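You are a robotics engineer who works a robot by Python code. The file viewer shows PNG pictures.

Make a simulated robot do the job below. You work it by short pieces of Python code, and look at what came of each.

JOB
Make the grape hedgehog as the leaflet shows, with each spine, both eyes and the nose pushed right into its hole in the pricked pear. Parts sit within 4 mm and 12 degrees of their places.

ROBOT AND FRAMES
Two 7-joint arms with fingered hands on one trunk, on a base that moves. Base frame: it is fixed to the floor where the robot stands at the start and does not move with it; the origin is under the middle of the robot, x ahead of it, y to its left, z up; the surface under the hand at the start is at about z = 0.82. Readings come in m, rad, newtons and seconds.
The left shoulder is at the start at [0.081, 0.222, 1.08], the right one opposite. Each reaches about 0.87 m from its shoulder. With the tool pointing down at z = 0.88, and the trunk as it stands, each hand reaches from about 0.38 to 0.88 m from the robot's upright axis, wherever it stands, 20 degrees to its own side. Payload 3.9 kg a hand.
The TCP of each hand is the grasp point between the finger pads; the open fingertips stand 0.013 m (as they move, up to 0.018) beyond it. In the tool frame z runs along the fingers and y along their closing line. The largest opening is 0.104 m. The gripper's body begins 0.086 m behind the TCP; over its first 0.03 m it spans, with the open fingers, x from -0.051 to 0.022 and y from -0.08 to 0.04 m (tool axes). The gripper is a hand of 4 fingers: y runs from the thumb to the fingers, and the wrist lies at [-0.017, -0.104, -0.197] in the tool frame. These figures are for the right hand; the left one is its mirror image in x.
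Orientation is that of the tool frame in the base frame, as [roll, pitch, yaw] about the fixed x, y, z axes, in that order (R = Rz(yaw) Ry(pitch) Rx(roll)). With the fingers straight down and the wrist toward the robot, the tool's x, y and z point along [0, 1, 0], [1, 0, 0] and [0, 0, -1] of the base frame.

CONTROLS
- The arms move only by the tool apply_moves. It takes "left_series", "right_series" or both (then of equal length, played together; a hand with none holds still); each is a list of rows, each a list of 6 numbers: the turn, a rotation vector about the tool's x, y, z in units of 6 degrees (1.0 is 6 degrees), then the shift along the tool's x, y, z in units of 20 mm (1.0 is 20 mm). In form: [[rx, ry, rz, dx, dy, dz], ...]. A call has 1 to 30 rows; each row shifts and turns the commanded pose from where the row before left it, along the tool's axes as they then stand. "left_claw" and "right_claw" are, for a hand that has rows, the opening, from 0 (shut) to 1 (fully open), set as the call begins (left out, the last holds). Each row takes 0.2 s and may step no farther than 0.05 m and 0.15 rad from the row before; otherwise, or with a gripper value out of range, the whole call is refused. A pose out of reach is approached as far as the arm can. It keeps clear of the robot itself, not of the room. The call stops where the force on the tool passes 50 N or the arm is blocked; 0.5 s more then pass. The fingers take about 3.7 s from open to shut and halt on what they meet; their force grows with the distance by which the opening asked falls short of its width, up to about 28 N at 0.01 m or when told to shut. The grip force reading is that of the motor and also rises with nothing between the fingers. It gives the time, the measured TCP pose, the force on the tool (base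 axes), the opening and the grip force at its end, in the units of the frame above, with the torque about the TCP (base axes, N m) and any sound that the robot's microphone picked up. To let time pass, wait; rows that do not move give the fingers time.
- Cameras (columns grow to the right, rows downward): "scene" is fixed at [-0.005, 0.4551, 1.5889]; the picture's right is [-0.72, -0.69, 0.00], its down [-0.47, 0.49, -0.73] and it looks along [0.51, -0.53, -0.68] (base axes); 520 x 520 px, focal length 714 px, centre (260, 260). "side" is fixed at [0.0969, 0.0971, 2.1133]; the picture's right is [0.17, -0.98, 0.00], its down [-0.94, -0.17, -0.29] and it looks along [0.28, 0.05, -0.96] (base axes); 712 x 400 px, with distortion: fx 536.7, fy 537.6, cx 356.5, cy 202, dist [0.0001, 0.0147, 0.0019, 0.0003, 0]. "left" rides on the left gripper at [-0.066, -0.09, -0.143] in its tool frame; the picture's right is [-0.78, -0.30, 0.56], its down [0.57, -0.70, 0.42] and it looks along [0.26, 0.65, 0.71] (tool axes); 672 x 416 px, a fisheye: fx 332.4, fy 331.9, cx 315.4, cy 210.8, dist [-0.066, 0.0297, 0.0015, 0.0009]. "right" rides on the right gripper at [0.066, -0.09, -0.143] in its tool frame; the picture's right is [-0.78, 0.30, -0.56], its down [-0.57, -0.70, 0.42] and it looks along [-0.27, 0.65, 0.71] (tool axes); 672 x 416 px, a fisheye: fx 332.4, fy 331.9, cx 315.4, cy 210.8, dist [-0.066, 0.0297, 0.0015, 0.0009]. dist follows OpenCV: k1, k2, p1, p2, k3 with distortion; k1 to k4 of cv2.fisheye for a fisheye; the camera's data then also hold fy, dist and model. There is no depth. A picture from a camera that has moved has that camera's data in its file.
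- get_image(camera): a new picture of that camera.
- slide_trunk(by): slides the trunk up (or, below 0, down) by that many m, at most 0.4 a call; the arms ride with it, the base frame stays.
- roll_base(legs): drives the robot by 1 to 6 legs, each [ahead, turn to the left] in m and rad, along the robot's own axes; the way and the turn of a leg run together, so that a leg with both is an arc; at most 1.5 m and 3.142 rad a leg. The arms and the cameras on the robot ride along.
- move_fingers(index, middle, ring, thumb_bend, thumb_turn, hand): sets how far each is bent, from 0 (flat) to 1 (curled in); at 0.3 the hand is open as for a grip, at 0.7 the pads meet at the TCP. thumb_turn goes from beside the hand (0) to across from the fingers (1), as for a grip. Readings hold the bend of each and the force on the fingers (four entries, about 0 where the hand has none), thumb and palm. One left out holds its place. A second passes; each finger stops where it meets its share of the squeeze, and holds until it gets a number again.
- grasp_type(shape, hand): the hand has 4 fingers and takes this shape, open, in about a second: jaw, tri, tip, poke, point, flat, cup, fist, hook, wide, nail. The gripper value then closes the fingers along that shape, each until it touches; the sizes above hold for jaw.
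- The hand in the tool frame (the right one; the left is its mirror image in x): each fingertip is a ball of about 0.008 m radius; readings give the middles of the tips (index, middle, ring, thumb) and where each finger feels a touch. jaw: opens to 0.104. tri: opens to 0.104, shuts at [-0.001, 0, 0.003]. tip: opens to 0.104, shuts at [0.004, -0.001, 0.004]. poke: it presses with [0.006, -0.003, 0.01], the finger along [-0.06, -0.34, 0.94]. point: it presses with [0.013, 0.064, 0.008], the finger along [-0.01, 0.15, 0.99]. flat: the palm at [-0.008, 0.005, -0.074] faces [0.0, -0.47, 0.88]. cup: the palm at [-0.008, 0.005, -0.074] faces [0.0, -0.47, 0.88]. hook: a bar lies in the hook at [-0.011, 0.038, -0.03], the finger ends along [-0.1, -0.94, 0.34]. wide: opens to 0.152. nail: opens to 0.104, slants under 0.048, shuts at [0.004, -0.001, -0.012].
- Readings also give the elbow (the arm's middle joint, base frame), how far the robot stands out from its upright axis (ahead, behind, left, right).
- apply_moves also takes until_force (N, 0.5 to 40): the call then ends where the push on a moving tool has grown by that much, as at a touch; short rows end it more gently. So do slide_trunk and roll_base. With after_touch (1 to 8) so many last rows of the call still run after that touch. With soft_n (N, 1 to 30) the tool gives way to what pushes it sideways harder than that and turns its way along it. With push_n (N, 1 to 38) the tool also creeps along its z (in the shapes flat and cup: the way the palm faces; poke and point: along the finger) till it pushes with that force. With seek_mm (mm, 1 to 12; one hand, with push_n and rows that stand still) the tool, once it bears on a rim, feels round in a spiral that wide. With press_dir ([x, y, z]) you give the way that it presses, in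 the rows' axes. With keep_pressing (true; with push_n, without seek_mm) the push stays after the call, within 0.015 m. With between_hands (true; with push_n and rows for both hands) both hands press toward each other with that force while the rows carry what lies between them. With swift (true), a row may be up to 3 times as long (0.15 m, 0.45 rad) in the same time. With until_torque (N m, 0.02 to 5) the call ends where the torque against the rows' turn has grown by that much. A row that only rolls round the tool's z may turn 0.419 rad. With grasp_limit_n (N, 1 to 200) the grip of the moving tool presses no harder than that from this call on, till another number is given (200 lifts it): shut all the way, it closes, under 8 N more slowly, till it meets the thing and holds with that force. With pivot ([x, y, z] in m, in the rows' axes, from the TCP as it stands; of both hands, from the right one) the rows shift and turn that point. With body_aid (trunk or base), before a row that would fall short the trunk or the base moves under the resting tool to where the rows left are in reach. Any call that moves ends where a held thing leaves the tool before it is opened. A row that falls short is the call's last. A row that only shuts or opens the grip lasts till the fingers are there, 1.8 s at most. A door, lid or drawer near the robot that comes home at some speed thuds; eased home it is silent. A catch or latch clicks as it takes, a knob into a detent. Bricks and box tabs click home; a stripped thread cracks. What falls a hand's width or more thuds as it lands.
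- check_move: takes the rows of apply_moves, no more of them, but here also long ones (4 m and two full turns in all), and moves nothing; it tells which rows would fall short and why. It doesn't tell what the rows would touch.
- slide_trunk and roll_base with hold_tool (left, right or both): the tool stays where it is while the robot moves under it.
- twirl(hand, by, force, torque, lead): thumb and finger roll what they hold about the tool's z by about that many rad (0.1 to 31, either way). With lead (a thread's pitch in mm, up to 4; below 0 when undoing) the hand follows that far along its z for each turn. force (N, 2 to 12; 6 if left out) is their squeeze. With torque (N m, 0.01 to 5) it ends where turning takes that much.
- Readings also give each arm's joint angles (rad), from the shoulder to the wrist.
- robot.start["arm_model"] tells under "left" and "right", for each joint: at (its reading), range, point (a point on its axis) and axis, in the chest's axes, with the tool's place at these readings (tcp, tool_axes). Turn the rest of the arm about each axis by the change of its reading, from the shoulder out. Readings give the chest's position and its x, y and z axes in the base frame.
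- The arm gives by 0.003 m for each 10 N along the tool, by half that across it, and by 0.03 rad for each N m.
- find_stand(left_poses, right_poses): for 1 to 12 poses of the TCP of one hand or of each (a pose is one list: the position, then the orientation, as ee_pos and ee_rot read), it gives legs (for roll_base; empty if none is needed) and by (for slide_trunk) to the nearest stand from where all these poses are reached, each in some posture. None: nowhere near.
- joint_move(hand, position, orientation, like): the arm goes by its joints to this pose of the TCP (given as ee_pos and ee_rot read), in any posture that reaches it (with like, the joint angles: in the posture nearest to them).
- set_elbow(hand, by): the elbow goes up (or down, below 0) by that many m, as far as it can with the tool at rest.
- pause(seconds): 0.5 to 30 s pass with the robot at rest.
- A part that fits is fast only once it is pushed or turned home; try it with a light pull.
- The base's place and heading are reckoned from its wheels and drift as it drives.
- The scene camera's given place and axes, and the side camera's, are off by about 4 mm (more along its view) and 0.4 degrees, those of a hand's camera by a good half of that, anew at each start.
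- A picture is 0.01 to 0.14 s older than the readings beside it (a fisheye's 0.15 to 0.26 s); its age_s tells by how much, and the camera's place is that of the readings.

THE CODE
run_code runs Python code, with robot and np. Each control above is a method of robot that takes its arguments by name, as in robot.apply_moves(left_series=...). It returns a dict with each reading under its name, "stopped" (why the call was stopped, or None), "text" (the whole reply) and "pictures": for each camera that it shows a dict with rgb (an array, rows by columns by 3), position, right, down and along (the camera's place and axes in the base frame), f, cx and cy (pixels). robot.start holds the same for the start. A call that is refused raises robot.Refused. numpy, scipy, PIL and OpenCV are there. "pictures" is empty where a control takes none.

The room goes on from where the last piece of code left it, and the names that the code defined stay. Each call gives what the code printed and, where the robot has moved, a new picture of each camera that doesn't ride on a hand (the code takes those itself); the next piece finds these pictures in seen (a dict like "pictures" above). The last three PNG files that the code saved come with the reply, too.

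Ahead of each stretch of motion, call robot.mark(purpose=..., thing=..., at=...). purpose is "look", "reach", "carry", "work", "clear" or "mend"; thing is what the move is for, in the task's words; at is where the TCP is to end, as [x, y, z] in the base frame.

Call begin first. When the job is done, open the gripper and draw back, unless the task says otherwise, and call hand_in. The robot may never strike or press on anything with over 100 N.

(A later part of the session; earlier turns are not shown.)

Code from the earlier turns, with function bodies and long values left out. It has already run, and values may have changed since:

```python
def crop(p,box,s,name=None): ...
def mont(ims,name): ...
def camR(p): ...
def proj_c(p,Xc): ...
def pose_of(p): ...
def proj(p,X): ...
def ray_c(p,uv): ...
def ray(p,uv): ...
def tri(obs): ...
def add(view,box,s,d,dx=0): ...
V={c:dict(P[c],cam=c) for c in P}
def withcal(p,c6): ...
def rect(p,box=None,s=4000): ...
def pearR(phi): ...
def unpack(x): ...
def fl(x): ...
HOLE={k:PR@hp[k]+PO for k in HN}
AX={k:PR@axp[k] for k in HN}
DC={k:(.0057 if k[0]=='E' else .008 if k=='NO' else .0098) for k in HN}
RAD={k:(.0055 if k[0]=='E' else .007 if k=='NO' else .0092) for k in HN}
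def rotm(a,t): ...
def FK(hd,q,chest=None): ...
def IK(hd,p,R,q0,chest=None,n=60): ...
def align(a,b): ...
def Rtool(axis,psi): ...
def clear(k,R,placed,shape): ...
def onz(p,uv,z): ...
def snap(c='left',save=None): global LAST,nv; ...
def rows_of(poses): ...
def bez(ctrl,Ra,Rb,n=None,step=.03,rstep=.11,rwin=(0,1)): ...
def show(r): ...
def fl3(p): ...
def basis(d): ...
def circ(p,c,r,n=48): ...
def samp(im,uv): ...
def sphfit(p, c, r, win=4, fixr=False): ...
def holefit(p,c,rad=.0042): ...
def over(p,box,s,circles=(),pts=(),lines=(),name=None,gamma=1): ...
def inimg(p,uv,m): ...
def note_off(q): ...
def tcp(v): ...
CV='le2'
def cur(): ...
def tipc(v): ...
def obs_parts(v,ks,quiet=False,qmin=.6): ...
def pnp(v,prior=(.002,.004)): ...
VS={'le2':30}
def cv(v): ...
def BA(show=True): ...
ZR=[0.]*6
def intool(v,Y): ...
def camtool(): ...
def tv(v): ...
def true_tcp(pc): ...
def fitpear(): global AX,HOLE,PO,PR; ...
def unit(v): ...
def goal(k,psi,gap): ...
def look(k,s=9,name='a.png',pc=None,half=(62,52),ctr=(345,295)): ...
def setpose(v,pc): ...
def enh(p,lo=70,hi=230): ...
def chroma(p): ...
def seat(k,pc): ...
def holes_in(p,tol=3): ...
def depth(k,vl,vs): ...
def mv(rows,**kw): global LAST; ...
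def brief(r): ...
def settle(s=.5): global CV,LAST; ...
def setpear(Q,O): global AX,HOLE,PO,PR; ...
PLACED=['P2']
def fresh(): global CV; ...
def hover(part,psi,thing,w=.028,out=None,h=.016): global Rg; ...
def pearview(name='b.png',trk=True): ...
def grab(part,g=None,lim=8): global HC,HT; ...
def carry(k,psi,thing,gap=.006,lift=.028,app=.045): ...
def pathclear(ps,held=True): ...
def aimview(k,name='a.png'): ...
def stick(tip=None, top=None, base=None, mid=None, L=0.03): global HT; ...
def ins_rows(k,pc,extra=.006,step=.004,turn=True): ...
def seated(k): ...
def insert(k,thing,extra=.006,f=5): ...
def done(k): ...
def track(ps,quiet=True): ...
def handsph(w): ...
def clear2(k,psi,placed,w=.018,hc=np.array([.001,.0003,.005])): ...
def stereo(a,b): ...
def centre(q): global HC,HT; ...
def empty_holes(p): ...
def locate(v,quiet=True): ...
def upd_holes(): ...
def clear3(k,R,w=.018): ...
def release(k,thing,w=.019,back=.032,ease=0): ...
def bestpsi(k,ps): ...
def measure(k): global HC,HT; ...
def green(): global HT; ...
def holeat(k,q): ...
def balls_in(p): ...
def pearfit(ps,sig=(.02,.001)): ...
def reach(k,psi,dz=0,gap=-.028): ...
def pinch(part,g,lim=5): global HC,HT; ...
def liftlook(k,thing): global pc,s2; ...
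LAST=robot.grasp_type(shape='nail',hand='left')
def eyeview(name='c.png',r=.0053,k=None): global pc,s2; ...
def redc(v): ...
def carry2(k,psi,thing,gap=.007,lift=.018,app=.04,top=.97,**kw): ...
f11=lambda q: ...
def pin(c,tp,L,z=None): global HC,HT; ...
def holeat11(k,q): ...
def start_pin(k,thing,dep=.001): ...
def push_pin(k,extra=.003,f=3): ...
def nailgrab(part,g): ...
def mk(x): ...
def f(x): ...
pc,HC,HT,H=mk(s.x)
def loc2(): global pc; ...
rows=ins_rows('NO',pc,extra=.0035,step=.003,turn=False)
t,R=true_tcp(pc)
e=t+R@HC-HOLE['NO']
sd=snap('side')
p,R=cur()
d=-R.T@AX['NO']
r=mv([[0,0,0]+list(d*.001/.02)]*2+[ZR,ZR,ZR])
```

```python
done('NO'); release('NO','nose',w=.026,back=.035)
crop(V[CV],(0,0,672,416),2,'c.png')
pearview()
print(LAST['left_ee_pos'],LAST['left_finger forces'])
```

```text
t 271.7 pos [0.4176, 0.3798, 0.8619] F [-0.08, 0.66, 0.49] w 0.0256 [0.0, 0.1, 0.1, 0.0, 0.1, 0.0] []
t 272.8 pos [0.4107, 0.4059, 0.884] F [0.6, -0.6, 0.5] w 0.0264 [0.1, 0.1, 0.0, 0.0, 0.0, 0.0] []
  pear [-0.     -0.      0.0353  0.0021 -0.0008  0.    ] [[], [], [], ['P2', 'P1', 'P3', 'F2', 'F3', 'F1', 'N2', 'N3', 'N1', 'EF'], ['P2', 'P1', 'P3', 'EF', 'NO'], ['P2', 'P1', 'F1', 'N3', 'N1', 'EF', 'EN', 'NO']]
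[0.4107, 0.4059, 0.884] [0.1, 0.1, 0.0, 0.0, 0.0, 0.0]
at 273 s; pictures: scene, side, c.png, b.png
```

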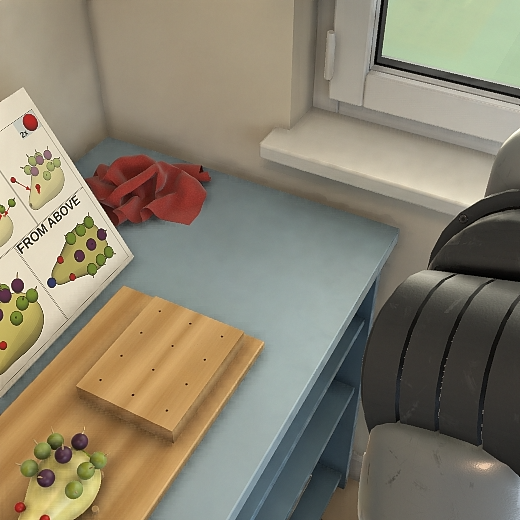

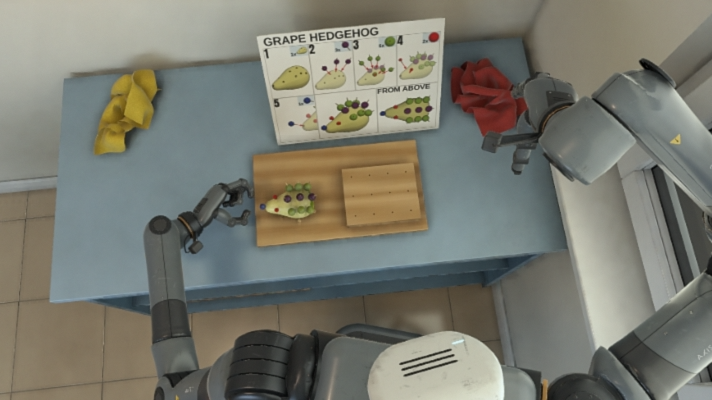

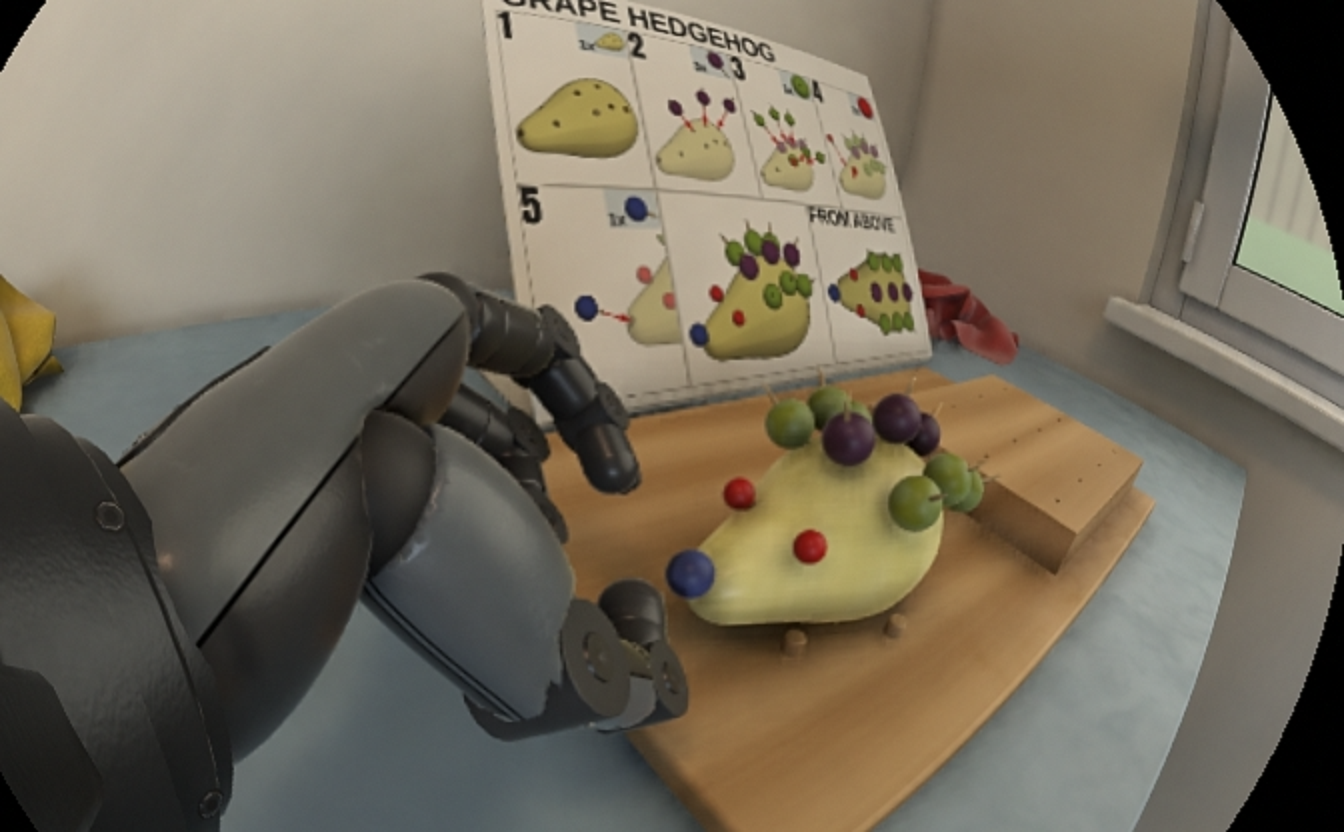

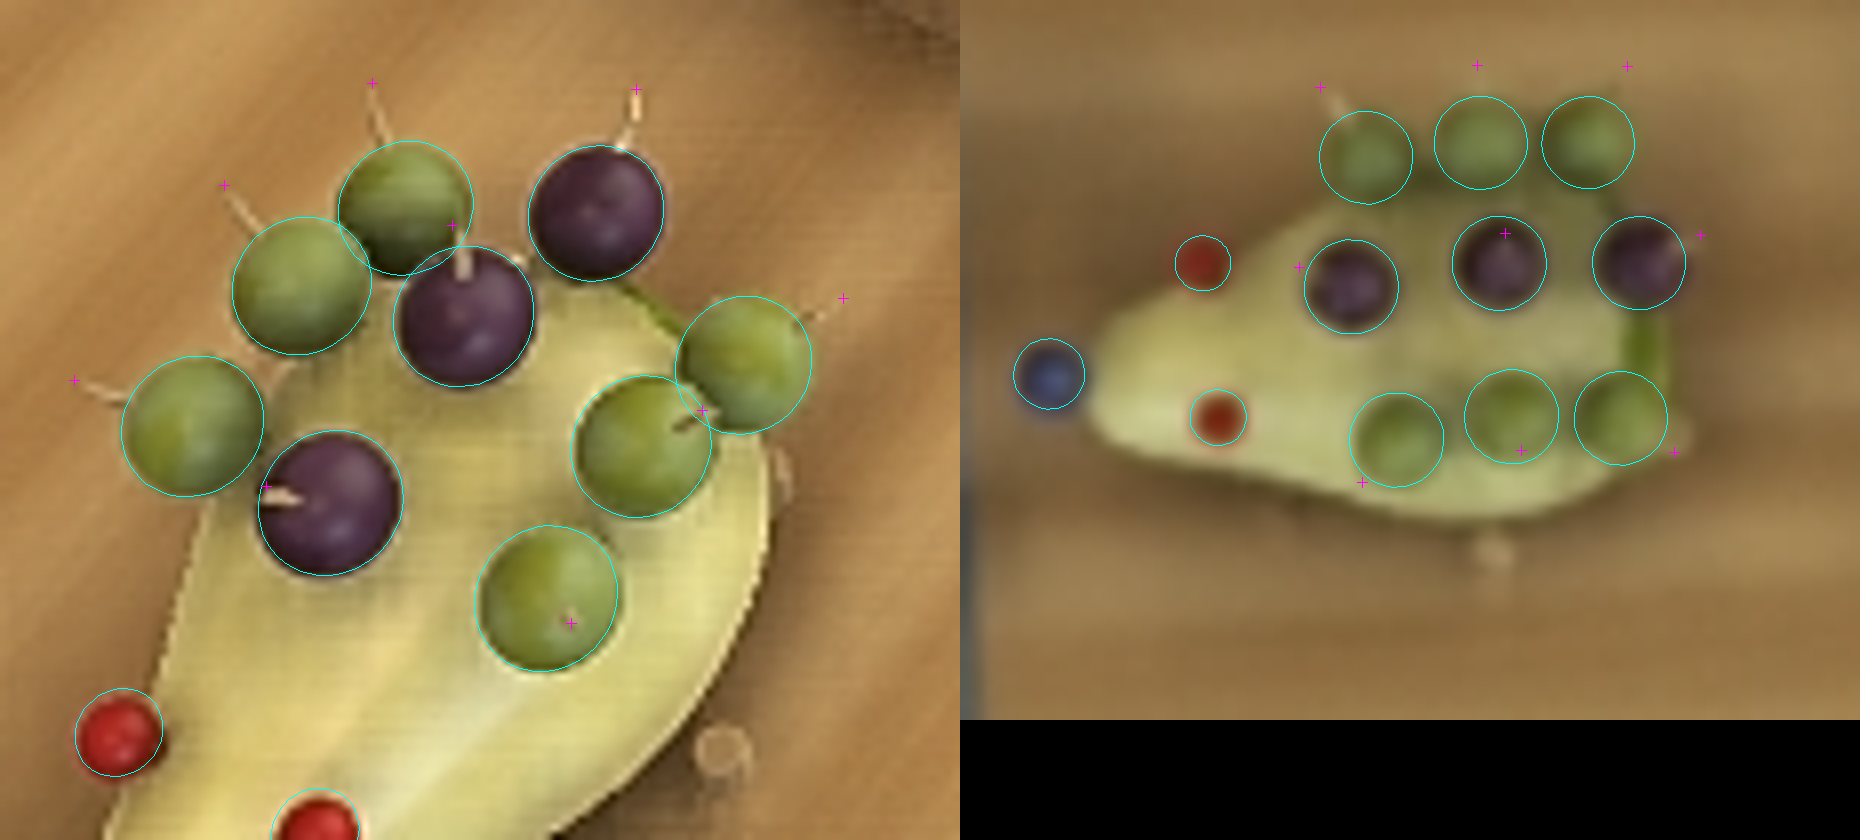

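```python
import time
time.sleep(.4)
CV=snap('left');note_off(V[CV]);VS[CV]=4
cs=[(HOLE[k]+AX[k]*DC[k],RAD[k]) for k in PLACED];pt=[HOLE[k]+AX[k]*.028 for k in PLACED if RAD[k]>.008]
mont([over(cv(CV),(320,170,510,330),6,circles=cs,pts=pt),over(cv(CV),(335,100,470,190),6,circles=[],pts=[])],'c.png')
```

```text
at 273 s; pictures: c.png
```

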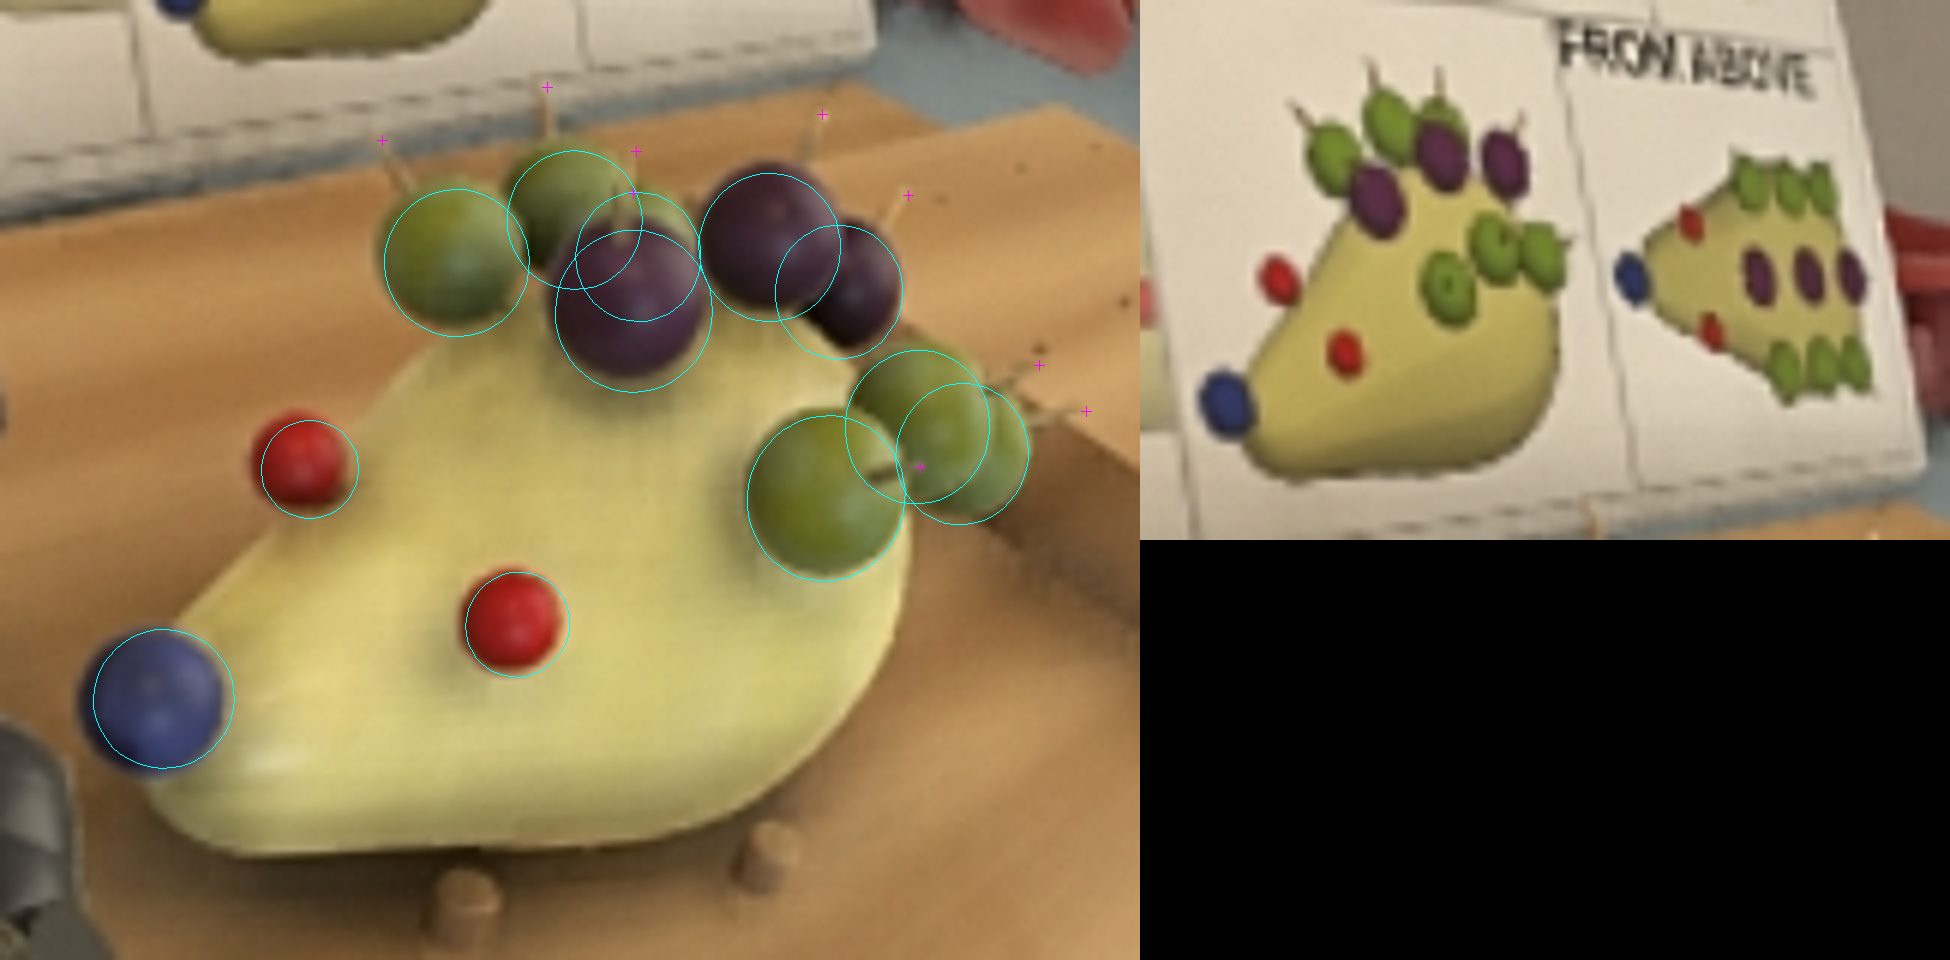

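```python
p,R=cur()
goal=p+np.array([-.01,.06,.13])
rows=rows_of(bez([p,p+AX['NO']*.03+[0,0,.03],goal],R,R))
print(robot.check_move(left_series=rows)['text'][:400])
robot.mark(purpose='clear',thing='grape hedgehog',at=fl3(goal))
r=mv(rows+[ZR]*6,left_claw=1)
print(r['stopped'],r['left_grip_width'],r['left_finger forces'])
settle(1.5)
print(LAST['left_grip_width'],LAST['left_ee_pos'])
crop(V[CV],(0,0,672,416),2,'c.png')
pearview()
a=cv(snap('scene'));b=cv(snap('side'));h=cv(CV)
for k in PLACED:
    Y=HOLE[k]+AX[k]*DC[k];obs=[]
    for q in (a,b,h):
        if inimg(q,proj(q,Y)[0],8):
            uv,rr,qq=sphfit(q,Y,RAD[k],win=2 if q['cam']=='side' else 3)
            if qq>.55 and abs(rr/RAD[k]-1)<.15: obs.append((q,uv))
    if len(obs)>1:
        X,res=tri(obs);print(k,[o[0]['cam'] for o in obs],((X-Y)*1000).round(1),'along',round(float((X-Y)@AX[k]*1000),1))
    else: print(k,'n/a')
```

```text
every row is in reach
left fingertips at the last pose, as now bent (base frame): [[0.416, 0.468, 1.033], [0.39, 0.507, 1.033], [0.388, 0.525, 1.023], [0.377, 0.473, 1.016]]
t 275.4 pos [0.4002, 0.4647, 1.0139] F [0.04, -0.13, 0.12] w 0.1019 [0.1, 0.0, 0.0, 0.0, 0.0, 0.1] []
None 0.1019 [0.1, 0.0, 0.0, 0.0, 0.0, 0.1]
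0.1019 [0.4002, 0.4647, 1.0139]
  pear [-0.0001 -0.0001  0.043   0.0017 -0.0009 -0.    ] [[], [], [], ['P2', 'P1', 'P3', 'F2', 'F3', 'F1', 'N2', 'N3', 'N1', 'EF'], ['P2', 'P1', 'P3', 'EF', 'NO'], ['P2', 'P1', 'P3', 'F2', 'F1', 'N2', 'N1', 'EF', 'EN', 'NO']]
P2 ['scene', 'side', 'left'] [-0.1 -0.3 -1.1] along -1.0
P1 ['scene', 'side', 'left'] [ 0.5  0.3 -0.8] along -0.6
P3 ['scene', 'side', 'left'] [ 0.4 -0.3 -1.9] along -1.0
F2 ['scene', 'side', 'left'] [ 1.5 -0.4 -1.8] along -0.5
F3 ['scene', 'side', 'left'] [ 0.   0.7 -0.5] along -0.5
F1 ['scene', 'side', 'left'] [ 0.9 -0.7 -1.6] along -1.1
N2 ['scene', 'side', 'left'] [-0.3 -0.3 -0.7] along -0.3
N3 ['scene', 'side', 'left'] [ 0.6 -0.1 -2. ] along -1.3
N1 ['scene', 'side', 'left'] [-0.3 -0.2 -0.8] along -0.4
EF ['scene', 'side', 'left'] [ 0.5  0.3 -1.4] along -0.8
EN n/a
NO ['side', 'left'] [ 0.2 -0.5 -2.5] along -2.0
at 277 s; pictures: scene, side, c.png, b.png
```

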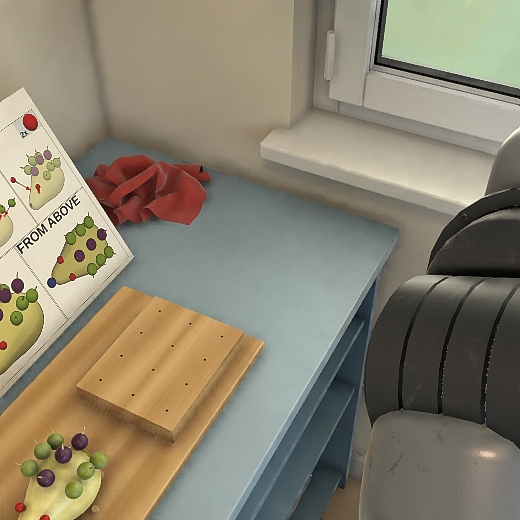

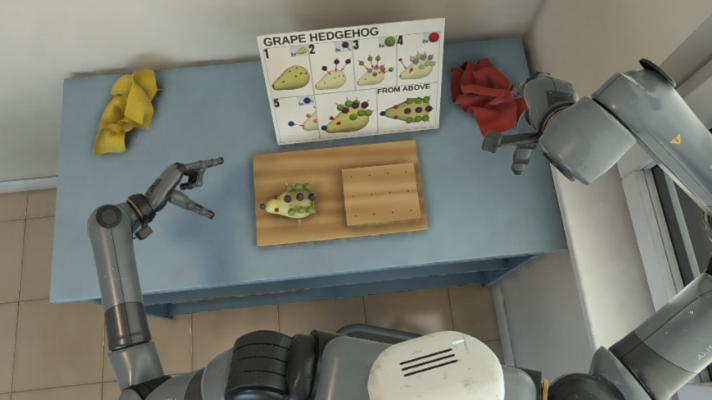

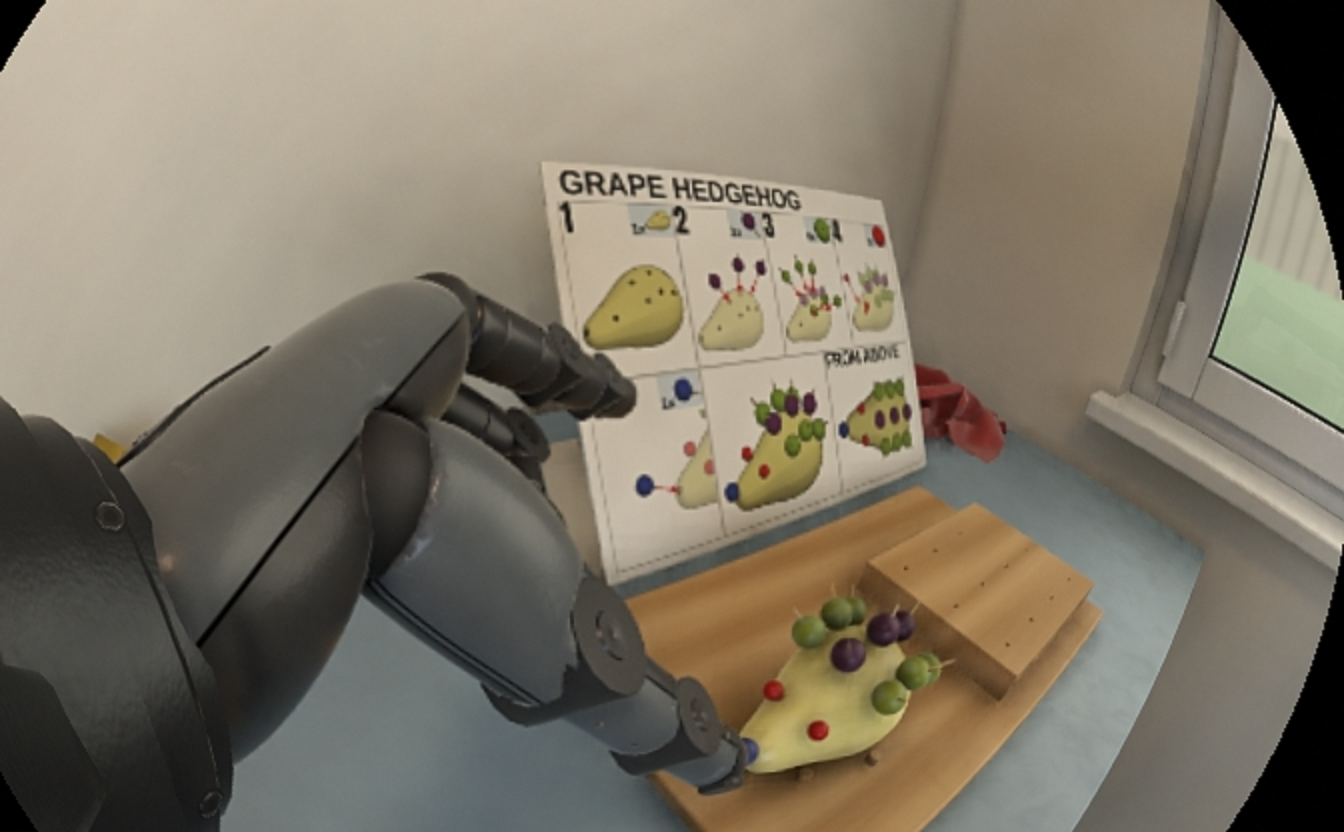

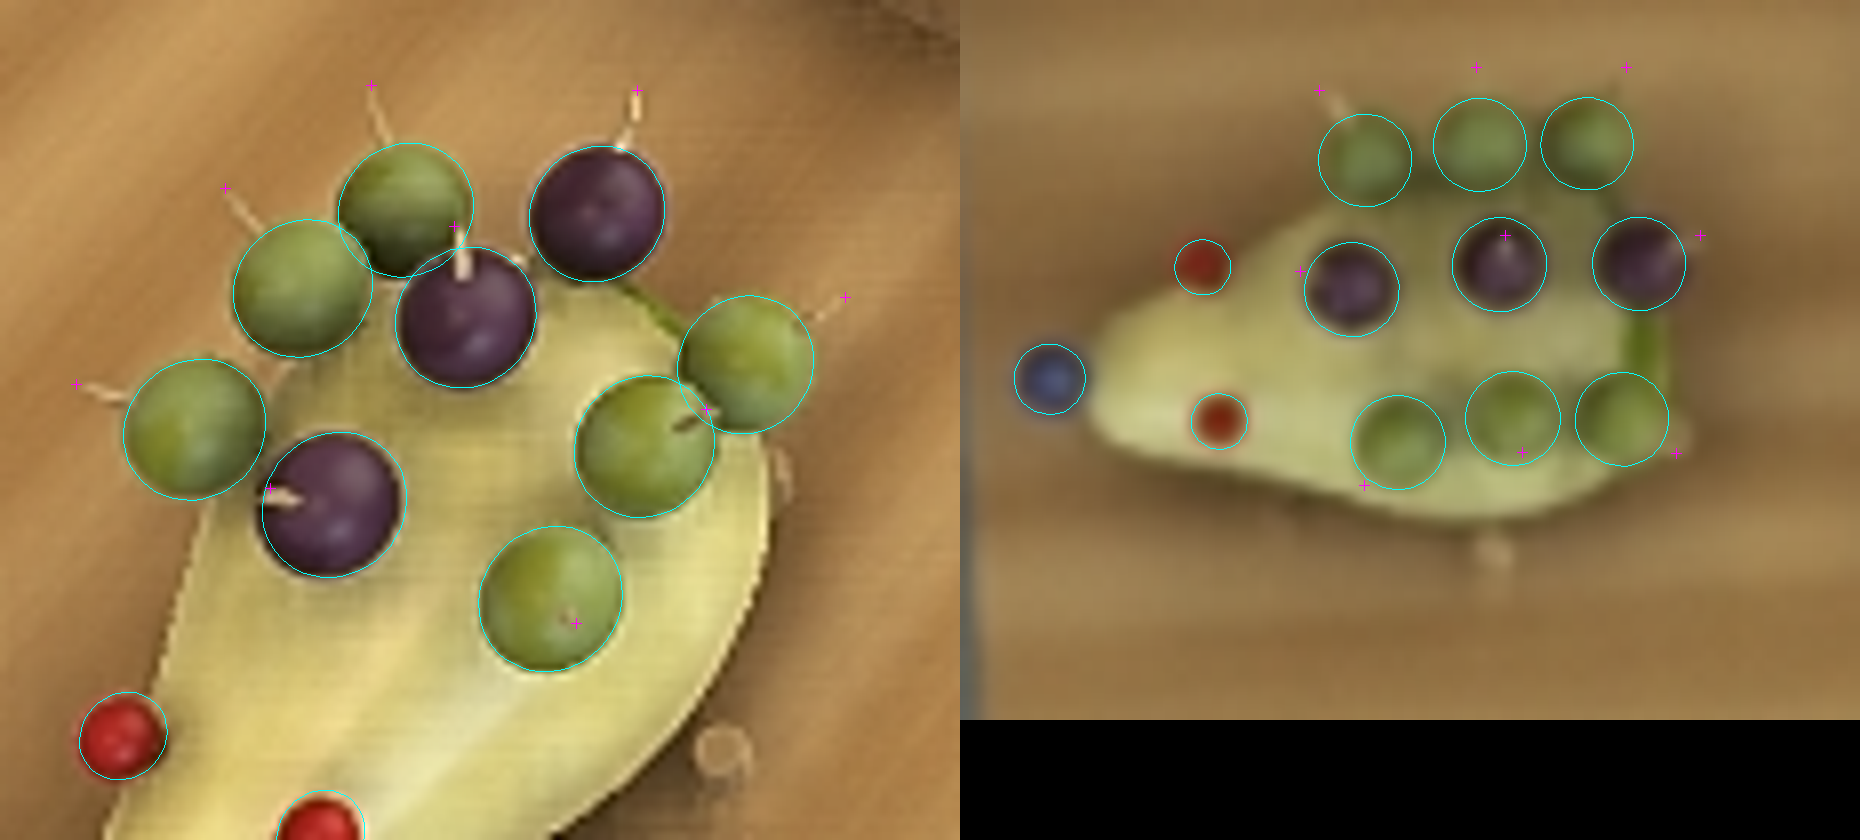

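Request:
hand_in()

```text
Handed in.
```

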